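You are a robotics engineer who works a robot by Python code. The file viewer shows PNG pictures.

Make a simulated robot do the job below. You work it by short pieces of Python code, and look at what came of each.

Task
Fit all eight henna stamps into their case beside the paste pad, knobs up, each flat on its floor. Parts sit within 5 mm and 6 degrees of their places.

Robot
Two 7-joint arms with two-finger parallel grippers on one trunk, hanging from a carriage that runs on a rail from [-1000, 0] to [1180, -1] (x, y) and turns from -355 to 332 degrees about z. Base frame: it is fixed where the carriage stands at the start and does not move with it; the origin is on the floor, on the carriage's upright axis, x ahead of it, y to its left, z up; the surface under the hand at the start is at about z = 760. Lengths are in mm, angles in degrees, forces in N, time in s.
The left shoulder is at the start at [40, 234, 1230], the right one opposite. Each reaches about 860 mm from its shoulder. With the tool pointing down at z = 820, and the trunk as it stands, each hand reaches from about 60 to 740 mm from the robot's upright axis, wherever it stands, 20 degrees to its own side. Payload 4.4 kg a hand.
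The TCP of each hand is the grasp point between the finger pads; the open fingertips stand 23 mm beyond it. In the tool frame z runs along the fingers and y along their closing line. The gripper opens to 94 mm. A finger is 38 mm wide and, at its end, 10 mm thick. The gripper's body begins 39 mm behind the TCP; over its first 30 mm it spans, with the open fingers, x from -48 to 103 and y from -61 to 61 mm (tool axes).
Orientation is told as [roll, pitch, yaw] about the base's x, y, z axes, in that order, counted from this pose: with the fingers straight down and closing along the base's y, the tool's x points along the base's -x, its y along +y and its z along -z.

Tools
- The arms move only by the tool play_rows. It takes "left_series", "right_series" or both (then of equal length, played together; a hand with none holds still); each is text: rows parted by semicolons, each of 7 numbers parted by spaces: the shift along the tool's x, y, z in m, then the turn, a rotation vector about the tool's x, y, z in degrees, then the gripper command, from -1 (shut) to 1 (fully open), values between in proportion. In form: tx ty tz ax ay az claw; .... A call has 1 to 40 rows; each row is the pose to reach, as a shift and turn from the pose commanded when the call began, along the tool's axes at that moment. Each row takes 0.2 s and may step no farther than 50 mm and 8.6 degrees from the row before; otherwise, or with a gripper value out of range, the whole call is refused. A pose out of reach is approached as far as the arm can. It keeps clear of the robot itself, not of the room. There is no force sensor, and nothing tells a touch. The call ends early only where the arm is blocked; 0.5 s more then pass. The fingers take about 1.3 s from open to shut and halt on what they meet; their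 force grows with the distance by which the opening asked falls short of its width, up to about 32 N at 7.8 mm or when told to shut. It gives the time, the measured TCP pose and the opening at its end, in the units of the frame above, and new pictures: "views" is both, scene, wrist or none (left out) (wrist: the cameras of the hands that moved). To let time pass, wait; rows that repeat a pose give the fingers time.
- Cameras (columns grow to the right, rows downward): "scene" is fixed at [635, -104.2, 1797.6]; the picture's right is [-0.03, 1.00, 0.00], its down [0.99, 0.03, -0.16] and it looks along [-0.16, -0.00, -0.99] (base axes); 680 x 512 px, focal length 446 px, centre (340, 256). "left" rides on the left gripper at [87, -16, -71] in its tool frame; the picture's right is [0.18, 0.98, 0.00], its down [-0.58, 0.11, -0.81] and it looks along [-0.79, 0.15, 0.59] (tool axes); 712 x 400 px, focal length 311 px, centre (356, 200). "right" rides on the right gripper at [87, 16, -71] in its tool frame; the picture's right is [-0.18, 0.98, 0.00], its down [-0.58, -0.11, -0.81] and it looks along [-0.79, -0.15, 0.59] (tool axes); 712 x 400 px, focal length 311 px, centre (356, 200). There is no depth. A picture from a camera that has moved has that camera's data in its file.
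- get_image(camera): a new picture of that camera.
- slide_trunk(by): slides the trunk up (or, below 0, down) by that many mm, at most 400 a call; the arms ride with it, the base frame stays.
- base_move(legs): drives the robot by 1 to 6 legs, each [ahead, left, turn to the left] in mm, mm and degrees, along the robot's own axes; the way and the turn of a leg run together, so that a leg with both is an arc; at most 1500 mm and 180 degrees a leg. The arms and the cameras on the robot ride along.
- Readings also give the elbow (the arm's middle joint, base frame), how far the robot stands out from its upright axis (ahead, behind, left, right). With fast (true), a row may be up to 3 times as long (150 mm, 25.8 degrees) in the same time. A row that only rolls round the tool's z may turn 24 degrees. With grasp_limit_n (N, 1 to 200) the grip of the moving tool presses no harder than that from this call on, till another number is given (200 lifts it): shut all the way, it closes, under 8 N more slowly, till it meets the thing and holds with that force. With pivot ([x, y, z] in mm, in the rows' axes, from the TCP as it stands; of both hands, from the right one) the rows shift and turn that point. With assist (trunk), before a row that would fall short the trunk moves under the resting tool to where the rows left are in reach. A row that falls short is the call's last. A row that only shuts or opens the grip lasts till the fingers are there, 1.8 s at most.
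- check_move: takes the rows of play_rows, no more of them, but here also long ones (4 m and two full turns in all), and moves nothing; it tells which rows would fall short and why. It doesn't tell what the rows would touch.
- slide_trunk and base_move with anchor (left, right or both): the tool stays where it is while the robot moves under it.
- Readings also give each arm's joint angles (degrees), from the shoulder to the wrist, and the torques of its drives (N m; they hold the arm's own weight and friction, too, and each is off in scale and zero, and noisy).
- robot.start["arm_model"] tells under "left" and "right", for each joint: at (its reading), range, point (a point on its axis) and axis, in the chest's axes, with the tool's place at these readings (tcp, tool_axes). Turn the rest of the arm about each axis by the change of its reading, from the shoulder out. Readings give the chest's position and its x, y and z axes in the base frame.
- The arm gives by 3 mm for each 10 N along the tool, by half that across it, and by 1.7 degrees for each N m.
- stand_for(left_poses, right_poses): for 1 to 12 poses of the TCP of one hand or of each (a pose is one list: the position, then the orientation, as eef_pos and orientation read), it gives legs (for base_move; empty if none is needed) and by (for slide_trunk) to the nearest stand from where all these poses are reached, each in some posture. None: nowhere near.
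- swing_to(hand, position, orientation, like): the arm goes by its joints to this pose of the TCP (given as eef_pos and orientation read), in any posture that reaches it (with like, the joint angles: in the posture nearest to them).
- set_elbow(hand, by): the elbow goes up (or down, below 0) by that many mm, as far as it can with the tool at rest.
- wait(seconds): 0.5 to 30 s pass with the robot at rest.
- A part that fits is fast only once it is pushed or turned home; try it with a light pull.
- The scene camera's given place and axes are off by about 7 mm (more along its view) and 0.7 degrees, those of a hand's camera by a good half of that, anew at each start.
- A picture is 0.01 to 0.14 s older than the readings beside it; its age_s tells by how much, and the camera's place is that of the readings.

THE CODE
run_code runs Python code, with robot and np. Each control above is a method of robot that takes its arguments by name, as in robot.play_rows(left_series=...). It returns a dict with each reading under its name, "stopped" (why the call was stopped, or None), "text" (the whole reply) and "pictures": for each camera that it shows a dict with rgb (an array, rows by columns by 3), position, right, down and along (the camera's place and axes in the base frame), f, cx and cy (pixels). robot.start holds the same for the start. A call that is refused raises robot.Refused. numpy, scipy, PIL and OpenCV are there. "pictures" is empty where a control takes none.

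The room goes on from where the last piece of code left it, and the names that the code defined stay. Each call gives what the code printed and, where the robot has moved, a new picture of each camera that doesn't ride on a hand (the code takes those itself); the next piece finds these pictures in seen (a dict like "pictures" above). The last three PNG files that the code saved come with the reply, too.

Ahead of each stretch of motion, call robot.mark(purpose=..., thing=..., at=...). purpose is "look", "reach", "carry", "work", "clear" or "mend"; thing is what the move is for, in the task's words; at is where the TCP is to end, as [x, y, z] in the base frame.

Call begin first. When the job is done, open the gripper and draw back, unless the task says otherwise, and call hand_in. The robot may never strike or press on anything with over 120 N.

Request:
begin()

```text
The code runs in /workdir/runs/start0.
time_s: 0.0
left_eef_pos: [491.9, 68.6, 1033.1]
left_orientation: [-0.1, 0.0, 0.0]
left_grip_width: 93.7
left_joint angles: [60.4, 20.5, -57.3, 103.9, 65.8, -115.2, 69.8]
left_joint torques: [17.74, 1.02, 4.75, 1.43, 0.22, -0.24, -0.05]
left_elbow: [363.9, 341.6, 1066.2]
right_eef_pos: [523.5, -269.4, 1041.7]
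right_orientation: [0.0, 0.0, 0.0]
right_grip_width: 94.1
right_joint angles: [54.4, 41.2, -43.0, 103.3, 67.3, -115.2, 45.9]
right_joint torques: [20.39, 3.26, 8.4, 3.46, -0.15, -0.08, -0.07]
right_elbow: [293.2, -464.4, 1078.6]
trunk travel left (down, up): [-447.0, 323.0]
robot x, y, heading: [4.3, -1.6, -0.1]
stands out: [578.0, 94.0, 415.0, 550.0]
chest position: [0.7, -1.5, 1230.4]
chest axes: [[1.0, 0.0, 0.0], [0.0, 1.0, 0.0], [0.0, 0.0, 1.0]]
at 0 s; pictures: scene
```

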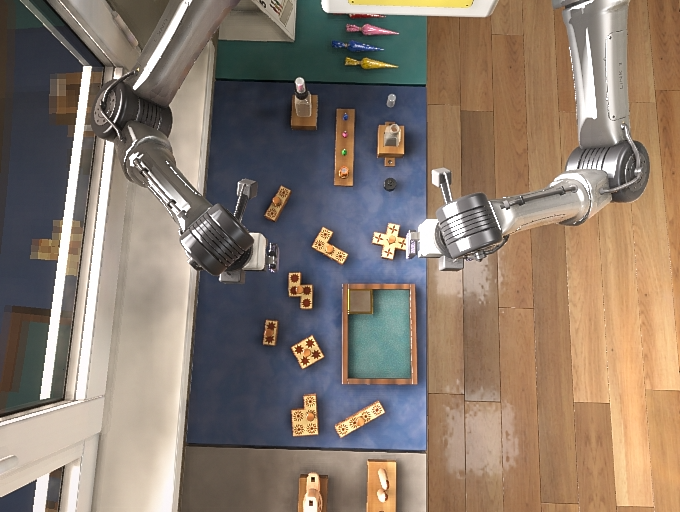

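```python
import json
from PIL import Image
print(robot.start.keys())
print(robot.start["arm_model"])
P={}
for c in ["scene","left","right"]:
    r=robot.get_image(camera=c)
    p=r["pictures"][c]
    P[c]=p
    print(c,{k:v for k,v in p.items() if k!='rgb'})
im=Image.fromarray(P['scene']['rgb'])
im.crop((240,160,440,460)).resize((1000,1500),Image.LANCZOS).save('scene_crop.png')
Image.fromarray(P['left']['rgb']).resize((1424,800),Image.LANCZOS).save('l.png')
Image.fromarray(P['right']['rgb']).resize((1424,800),Image.LANCZOS).save('r.png')
```

```text
dict_keys(['stopped', 'text', 'time_s', 'left_eef_pos', 'left_orientation', 'left_grip_width', 'left_joint angles', 'left_joint torques', 'left_elbow', 'right_eef_pos', 'right_orientation', 'right_grip_width', 'right_joint angles', 'right_joint torques', 'right_elbow', 'trunk travel left (down, up)', 'robot x, y, heading', 'stands out', 'chest position', 'chest axes', 'pictures', 'arm_model'])
{'left': {'at': [60.44, 20.55, -57.33, 103.89, 65.83, -115.17, 69.81], 'range': [[-66.0, 170.0], [-23.0, 147.0], [-147.0, 147.0], [2.0, 144.0], [-164.0, 164.0], [-115.0, 115.0], [-172.0, 172.0]], 'point': [[40.0, 161.4, 0.0], [40.0, 234.4, 0.0], [131.5, 273.8, -51.9], [361.4, 341.1, -162.9], [422.6, 257.4, -130.2], [491.7, 69.4, -36.1], [491.7, 69.4, -91.1]], 'axis': [[0.0, -1.0, 0.0], [0.4934, 0.0, 0.8698], [-0.8145, -0.351, 0.462], [-0.2506, -0.5054, -0.8257], [-0.3125, 0.8495, -0.4252], [-0.9385, -0.3451, 0.0002], [0.0002, -0.0001, 1.0]], 'slides': [False, False, False, False, False, False, False], 'tcp': [491.7, 69.4, -198.1], 'tool_axes': [[-1.0, -0.0001, 0.0002], [-0.0001, 1.0, 0.0001], [-0.0002, 0.0001, -1.0]]}, 'right': {'at': [54.44, 41.22, -43.02, 103.27, 67.27, -115.16, 45.91], 'range': [[-66.0, 170.0], [-23.0, 147.0], [-147.0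, 147.0], [2.0, 144.0], [-164.0, 164.0], [-115.0, 115.0], [-172.0, 172.0]], 'point': [[40.0, -161.4, 0.0], [40.0, -234.3, 0.0], [108.7, -308.4, -49.1], [293.9, -465.1, -153.4], [383.7, -413.7, -120.1], [523.0, -269.7, -26.0], [523.0, -269.7, -81.0]], 'axis': [[0.0, -1.0, 0.0], [-0.5816, 0.0, -0.8135], [0.6119, -0.659, -0.4375], [0.0048, -0.55, 0.8352], [0.6293, 0.6507, 0.4249], [0.7186, -0.6954, 0.0006], [0.0002, -0.0007, -1.0]], 'slides': [False, False, False, False, False, False, False], 'tcp': [523.1, -269.8, -188.0], 'tool_axes': [[-1.0, -0.0005, -0.0002], [-0.0005, 1.0, -0.0007], [0.0002, -0.0007, -1.0]]}}
scene {'position': array([ 635. , -104.2, 1797.6]), 'right': array([-0.0295,  0.9996,  0.    ]), 'down': array([ 0.9868,  0.0291, -0.1594]), 'along': array([-0.1593, -0.0047, -0.9872]), 'f': 446.0, 'cx': 340.0, 'cy': 256.0, 'age_s': 0.051}
left {'position': array([ 404.6,   52.4, 1104.7]), 'right': array([-1.840e-01,  9.829e-01, -2.000e-04]), 'down': array([0.582 , 0.1091, 0.8059]), 'along': array([ 0.7921,  0.1481, -0.5922]), 'f': 311.2, 'cx': 356.0, 'cy': 200.0, 'age_s': 0.037}
right {'position': array([ 437.3, -254.2, 1112.3]), 'right': array([ 1.849e-01,  9.828e-01, -2.000e-04]), 'down': array([ 0.5814, -0.1092,  0.8063]), 'along': array([ 0.7924, -0.1491, -0.5916]), 'f': 311.2, 'cx': 356.0, 'cy': 200.0, 'age_s': 0.04}
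at 0 s; pictures: scene_crop.png, l.png, r.png
```

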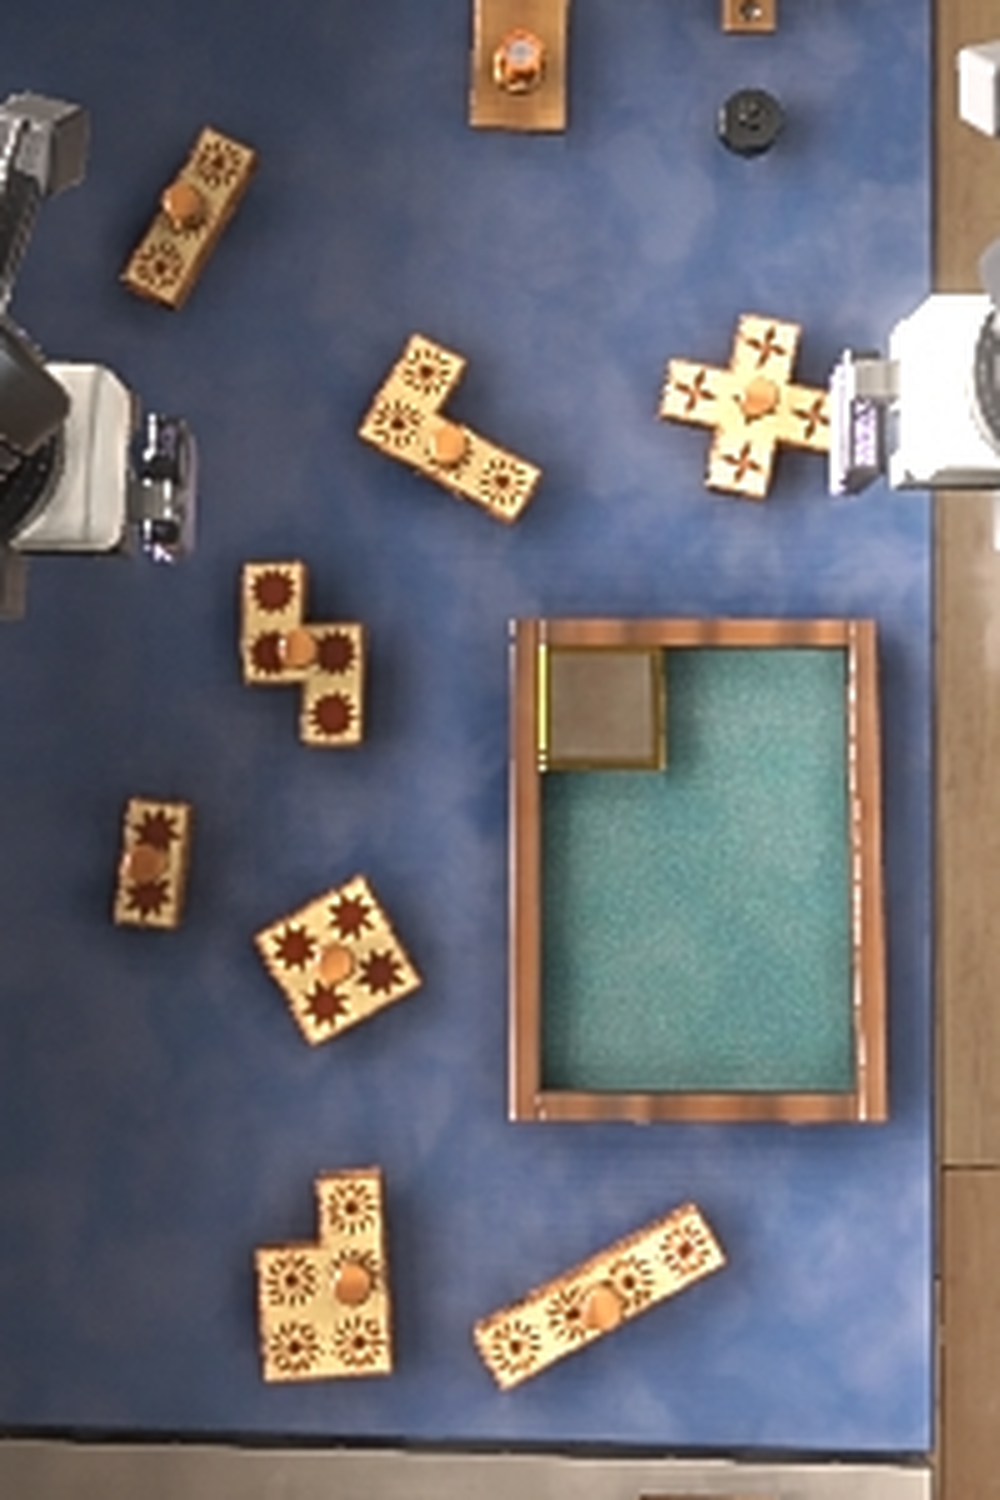

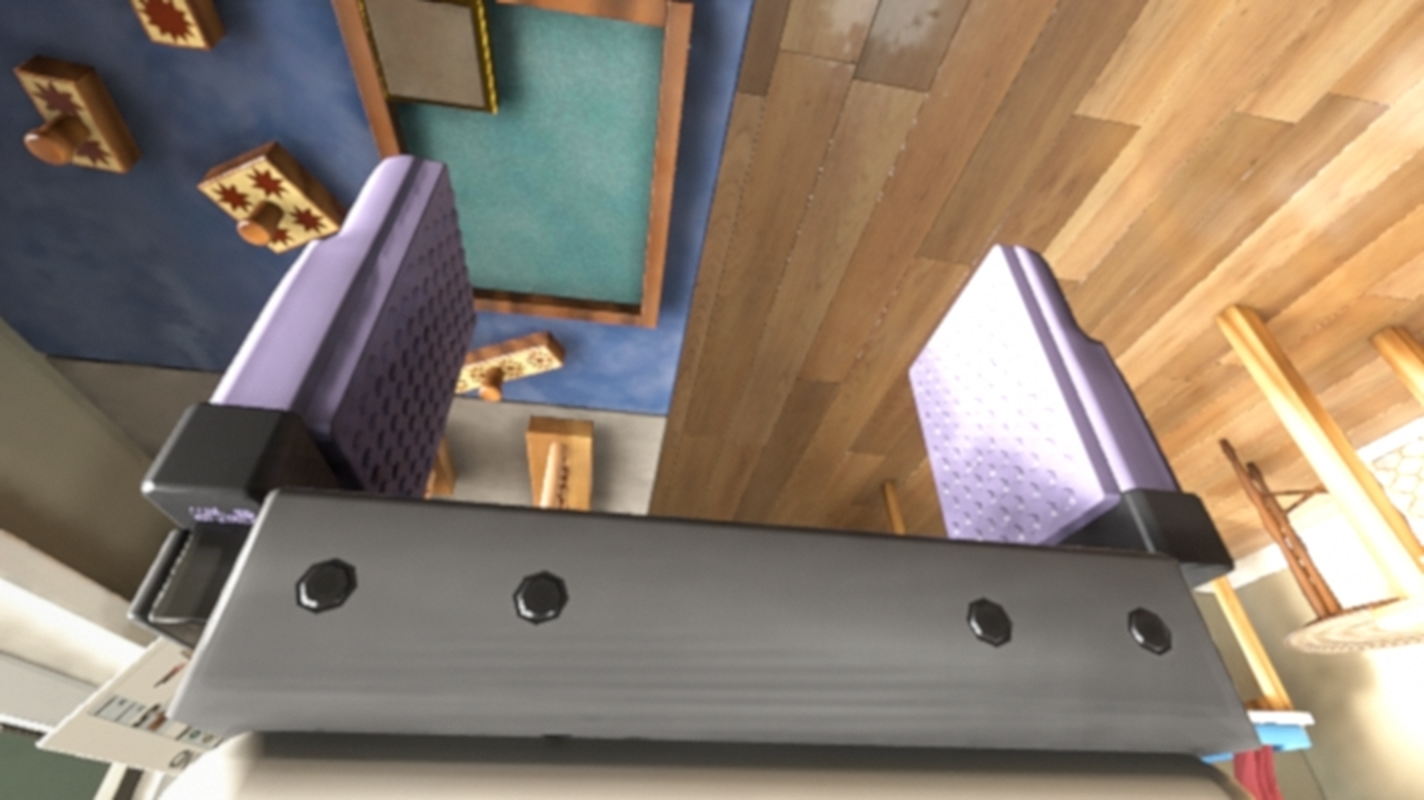

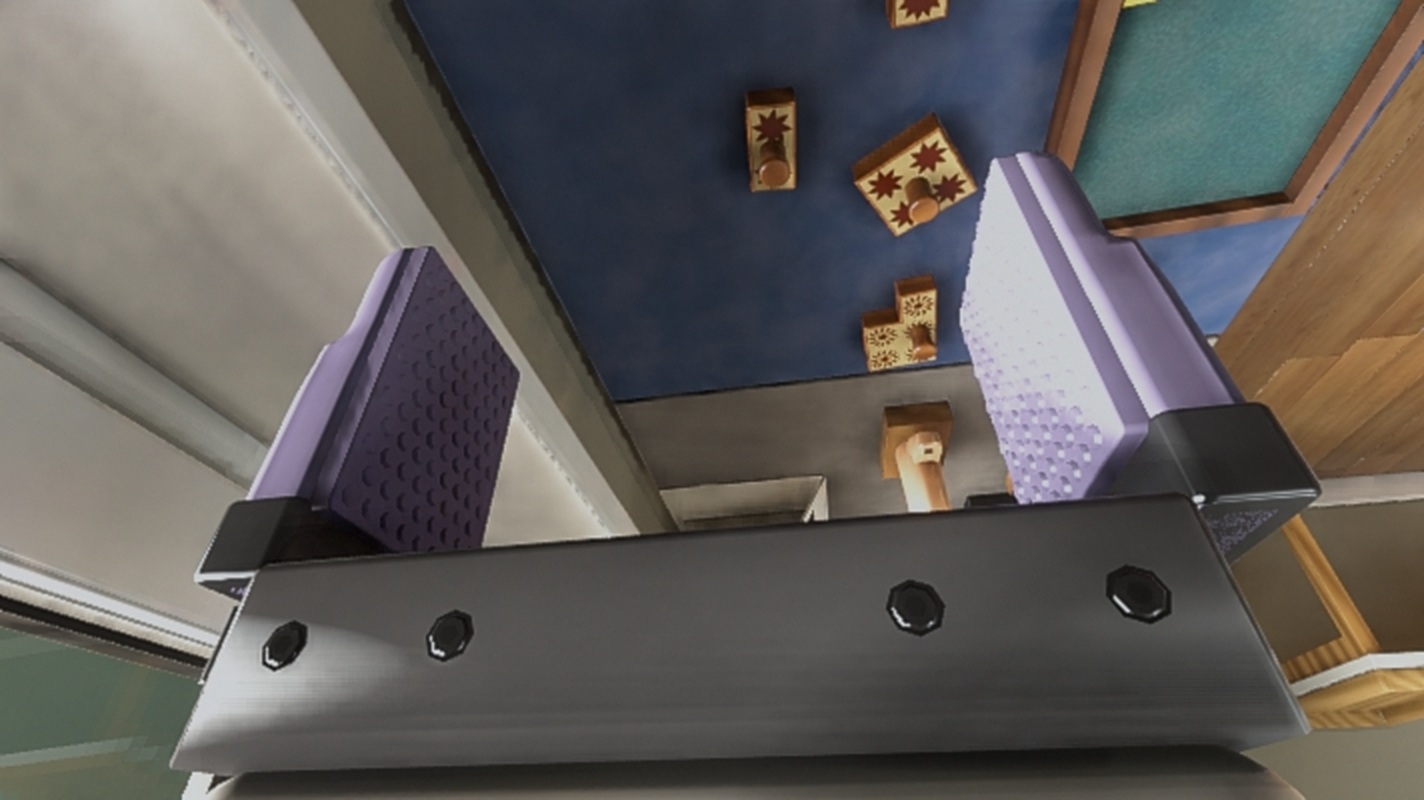

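```python
import cv2, pickle, time
def avg(c,n=8):
    a=[];
    for i in range(n):
        p=robot.get_image(camera=c)["pictures"][c]; a.append(p['rgb'].astype(np.float32))
    q=dict(p); q['rgb']=np.mean(a,0); q['std']=np.std(a,0).mean()
    return q
A0={c:avg(c,10) for c in ["scene","left","right"]}
print([A0[c]['std'] for c in A0])
def crop(img,x0,y0,x1,y1,s,fn=None,interp=cv2.INTER_CUBIC):
    im=cv2.resize(np.asarray(img,np.float32)[y0:y1,x0:x1],None,fx=s,fy=s,interpolation=interp)
    im=np.clip(im,0,255).astype(np.uint8)
    if fn: Image.fromarray(im).save(fn)
    return im
crop(A0['scene']['rgb'],250,170,430,330,7,'a.png')
crop(A0['left']['rgb'],0,0,360,220,4,'b.png')
crop(A0['right']['rgb'],350,0,712,220,4,'c.png')
r=robot.get_image(camera='left'); print(r['text'])
```

```text
[np.float32(0.7056425), np.float32(5.1287565), np.float32(4.8766065)]
taken
at 0 s; pictures: a.png, b.png, c.png
```

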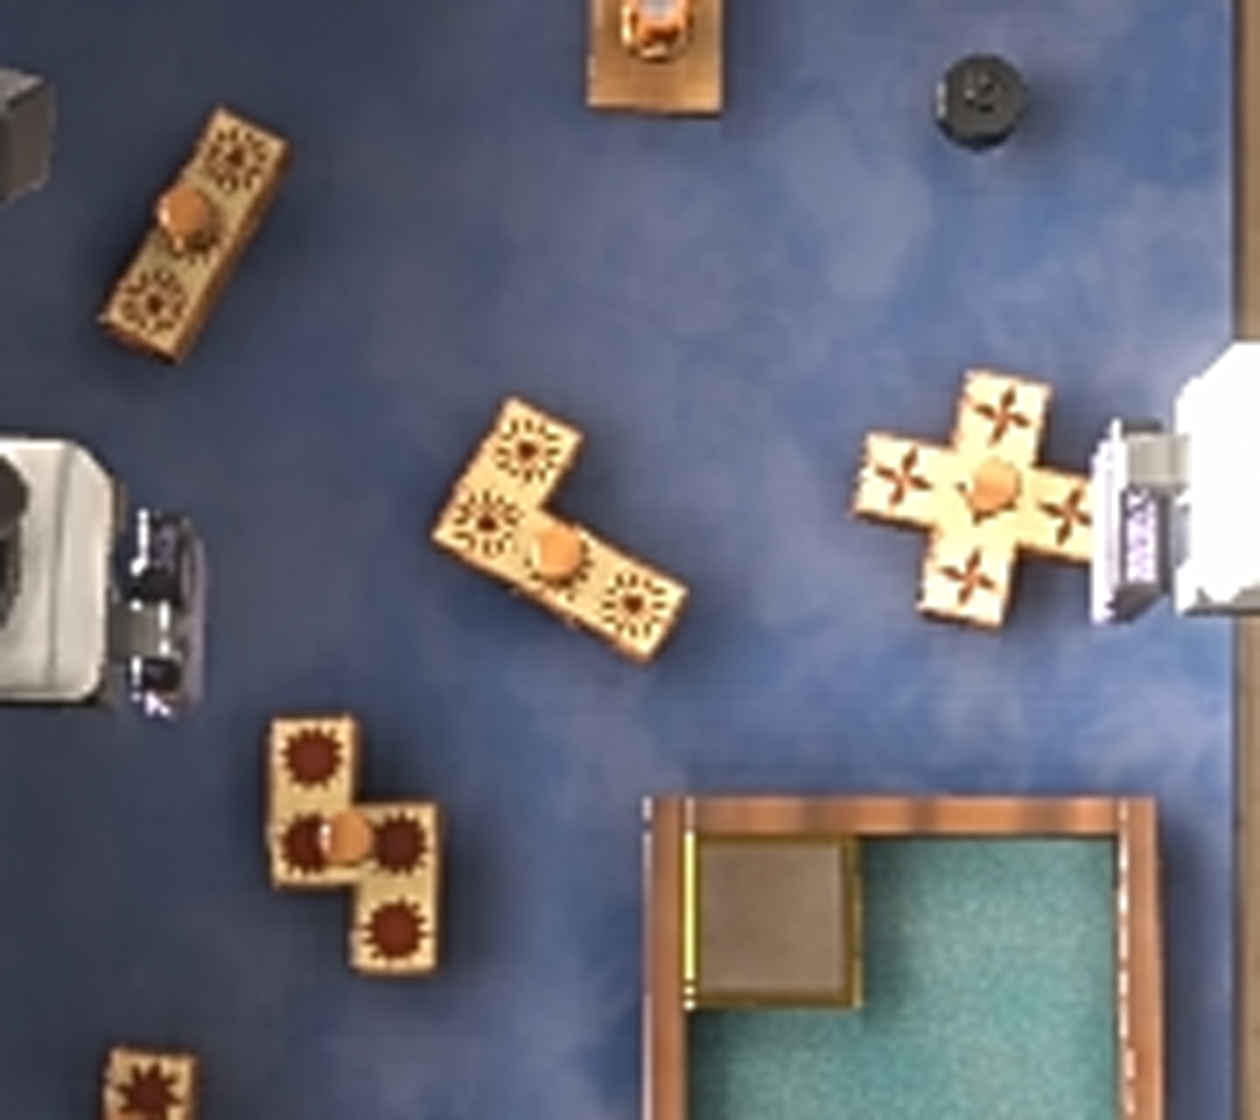

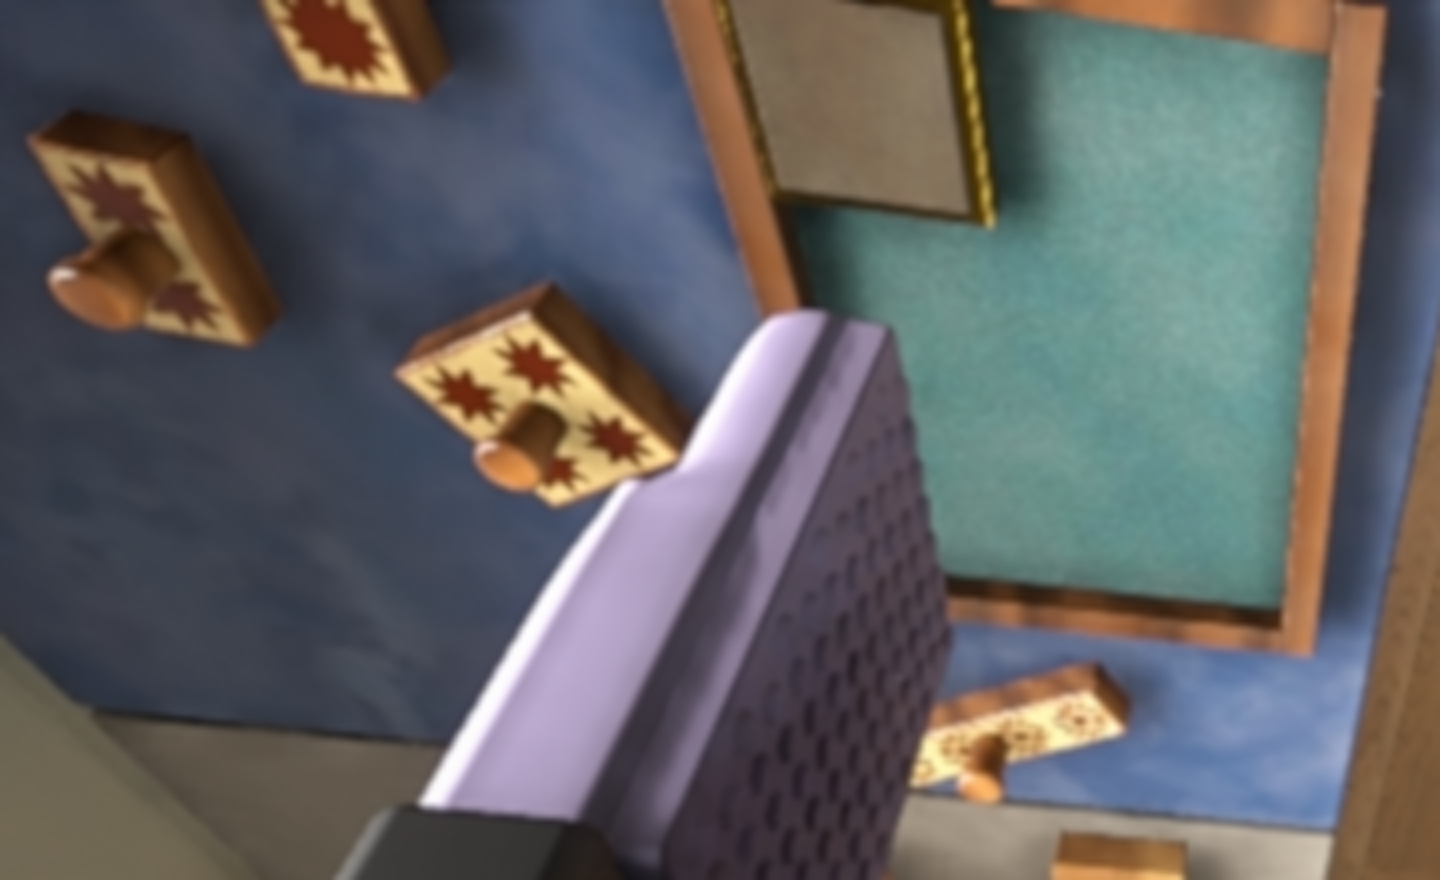

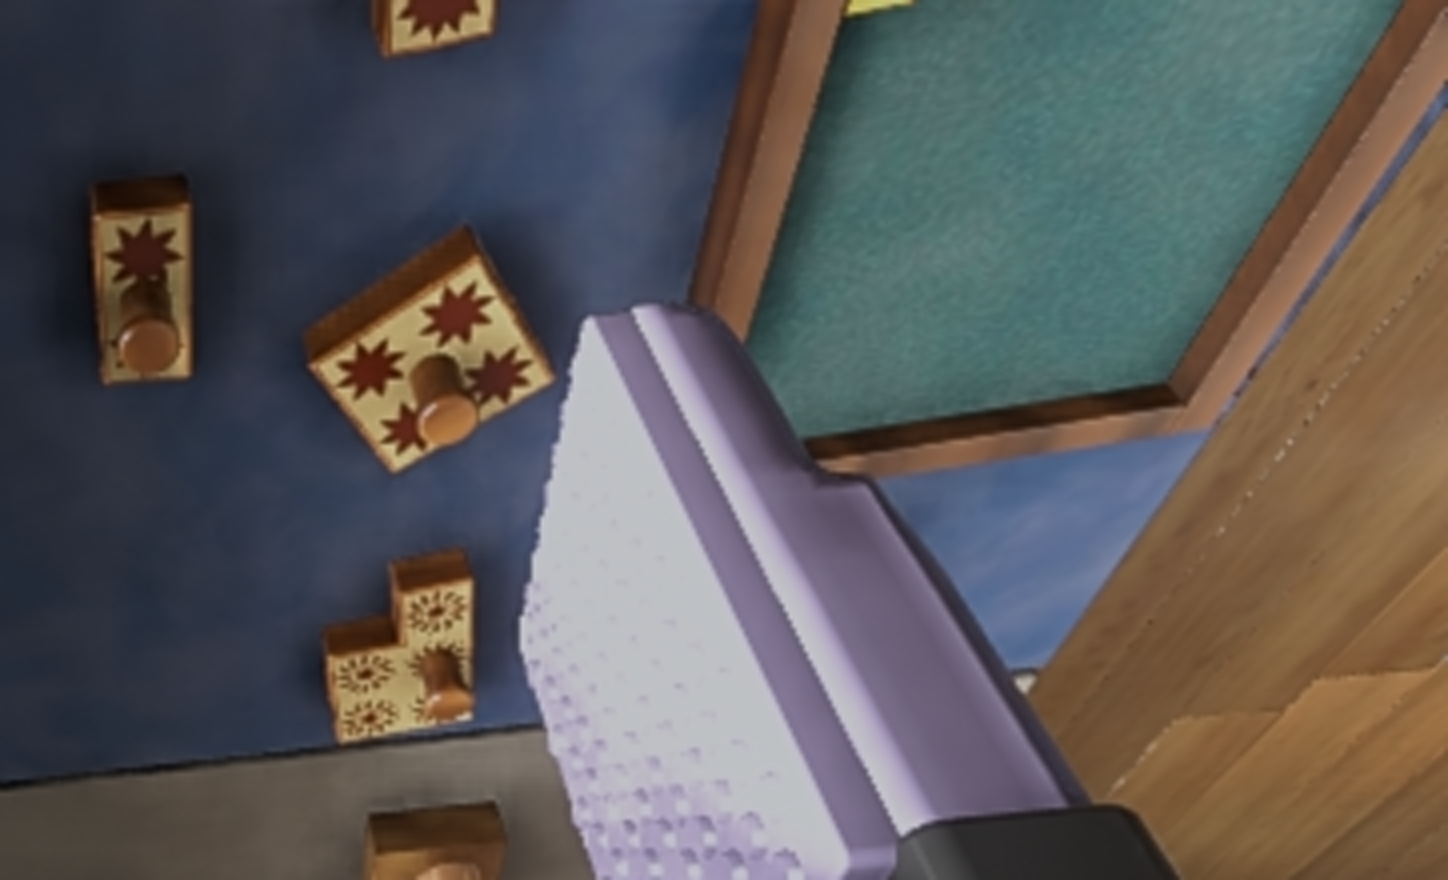

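```python
SH={'I3':([(0,0),(1,0),(2,0)],(1,0)),
'I2':([(0,0),(1,0)],(.5,0)),
'I4':([(0,0),(1,0),(2,0),(3,0)],(1.5,0)),
'O':([(0,0),(1,0),(0,1),(1,1)],(.5,.5)),
'X':([(0,1),(1,0),(1,1),(1,2),(2,1)],(1,1)),
'S':([(0,0),(1,0),(1,1),(2,1)],(1,.5)),
'P':([(0,1),(1,0),(1,1),(2,0),(2,1)],(1,1)),
'L':([(0,0),(1,0),(1,1),(1,2)],(1,1))}
def rot(p,k):
    for i in range(k): p=(-p[1],p[0])
    return p
PL={}
free={(r,c) for r in range(7) for c in range(5)}-{(0,0),(0,1),(1,0),(1,1)}
for n,(cells,kn) in SH.items():
    L=[];seen_=set()
    for k in range(4):
        cs=[rot(p,k) for p in cells]; kk=rot(kn,k)
        for dr in range(-5,12):
            for dc in range(-5,10):
                s=frozenset((r+dr,c+dc) for r,c in cs)
                if s<=free and s not in seen_:
                    seen_.add(s); L.append((s,k,(kk[0]+dr,kk[1]+dc)))
    PL[n]=L
sols=[]
def rec(fr,left,cur):
    if not fr: sols.append(dict(cur)); return
    c=min(fr)
    for n in left:
        for pl in PL[n]:
            if c in pl[0] and pl[0]<=fr:
                cur[n]=pl; rec(fr-pl[0],left-{n},cur); del cur[n]
rec(frozenset(free),frozenset(SH),{})
print(len(sols))
def mind(s):
    k=np.array([v[2] for v in s.values()]); d=np.linalg.norm(k[:,None]-k[None],axis=2)[np.triu_indices(8,1)]
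    return tuple(np.round(np.sort(d)[:5],2))
def show(s):
    g=[['## ']*5 for _ in range(7)]
    for n,v in s.items():
        for r,c in v[0]: g[r][c]=n.ljust(3)
    return '\n'.join(''.join(x) for x in g)
sols.sort(key=mind,reverse=True)
for i,s in enumerate(sols[:12]):
    print(i,[float(x) for x in mind(s)],{n:(v[1],v[2]) for n,v in s.items()}); print(show(s))
def back(p,u,v,z):
    d=p['along']+p['right']*(u-p['cx'])/p['f']+p['down']*(v-p['cy'])/p['f']
    return p['position']+d*(z-p['position'][2])/d[2]
for n,(u,v) in dict(I3=(182,203),L=(447,443),X=(757,397),S=(293,648),I2=(145,863),O=(335,963),P=(352,1283),I4=(600,1307)).items():
    print(n,back(P['scene'],240+u/5,160+v/5,800).round(1))
for u,v in [(545,645),(848,648),(853,1092),(541,1090),(663,770)]:
    print(back(P['scene'],240+u/5,160+v/5,780).round(1))
```

```text
1
0 [1.12, 1.5, 1.58, 1.8, 2.06] {'L': (2, (0, 3)), 'I3': (0, (2, 2)), 'S': (0, (2, 3.5)), 'O': (0, (2.5, 0.5)), 'X': (0, (4, 3)), 'P': (3, (5, 1)), 'I2': (0, (5.5, 4)), 'I4': (1, (6, 1.5))}
## ## L  L  L  
## ## I3 S  L  
O  O  I3 S  S  
O  O  I3 X  S  
P  P  X  X  X  
P  P  P  X  I2 
I4 I4 I4 I4 I2 
I3 [ 348.7 -259.8  800. ]
L [ 457.7 -133.5  800. ]
X [432.3   7.  800. ]
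S [ 552.9 -199.3  800. ]
I2 [ 649.6 -260.4  800. ]
O [ 690.3 -174.9  800. ]
P [ 824.1 -162.   800. ]
I4 [830.8 -55.7 800. ]
[546.5 -86.2 780. ]
[543.8  52.1 780. ]
[740.5  55.2 780. ]
[743.7 -82.8 780. ]
[601.6 -31.4 780. ]
at 0 s; pictures: none, as the robot has not moved
```

```python
SOL=sols[0]
def ray(p,u,v):
    d=p['along']+p['right']*(u-p['cx'])/p['f']+p['down']*(v-p['cy'])/p['f']
    return p['position'],d/np.linalg.norm(d)
def tri(rs):
    A=np.zeros((3,3));b=np.zeros(3)
    for o,d in rs:
        M=np.eye(3)-np.outer(d,d);A+=M;b+=M@o
    X=np.linalg.solve(A,b)
    return X,[round(float(np.linalg.norm(np.cross(X-o,d))),1) for o,d in rs]
pairs={'I2t1':((29,139),(92,214)),'I2t2':((153,163),(190,202)),'I2t3':((251,347),(191,378)),'I2b1':((72,113),(92,184)),'I2b2':((190,136),(186,175)),'I2k':((88,293),(149,346)),
'Ot1':((395,373),(307,366)),'Ot2':((531,308),(477,250)),'Ot3':((556,505),(394,473)),'Ob2':((553,283),(467,225)),'Ok':((503,464),(447,419)),
'case_in_top':((1281,628),(1186,403)),'case_in_bot':((1281,606),(1170,381))}
for k,(a,b) in pairs.items():
    X,e=tri([ray(A0['left'],a[0]/4,a[1]/4),ray(A0['right'],350+b[0]/4,b[1]/4)]); print(k,X.round(1),e)
crop(A0['scene']['rgb'],250,270,430,450,7,'a.png')
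crop(A0['right']['rgb'],360,35,500,125,10,'c.png')
crop(A0['left']['rgb'],0,20,180,135,8,'b.png')
```

```text
I2t1 [ 621.3 -269.   779.7] [2.5, 2.5]
I2t2 [ 622.9 -242.2  779.2] [2.3, 2.3]
I2t3 [ 677.9 -246.3  780.3] [2.2, 2.2]
I2b1 [ 621.4 -268.4  764.2] [2.9, 2.9]
I2b2 [ 623.5 -242.1  763.7] [2.3, 2.3]
I2k [ 648.2 -257.7  803.9] [1.9, 1.9]
Ot1 [ 681.8 -210.8  778.1] [2.1, 2.1]
Ot2 [ 652.2 -163.   777.2] [1.6, 1.6]
Ot3 [ 729.  -182.2  777.5] [1.8, 1.8]
Ob2 [ 652.8 -162.8  763.1] [1.7, 1.7]
Ok [ 689.  -173.3  803.5] [1.8, 1.8]
case_in_top [744.   61.7 778.6] [0.2, 0.2]
case_in_bot [742.3  60.9 769.1] [0.1, 0.1]
at 0 s; pictures: a.png, c.png, b.png
```

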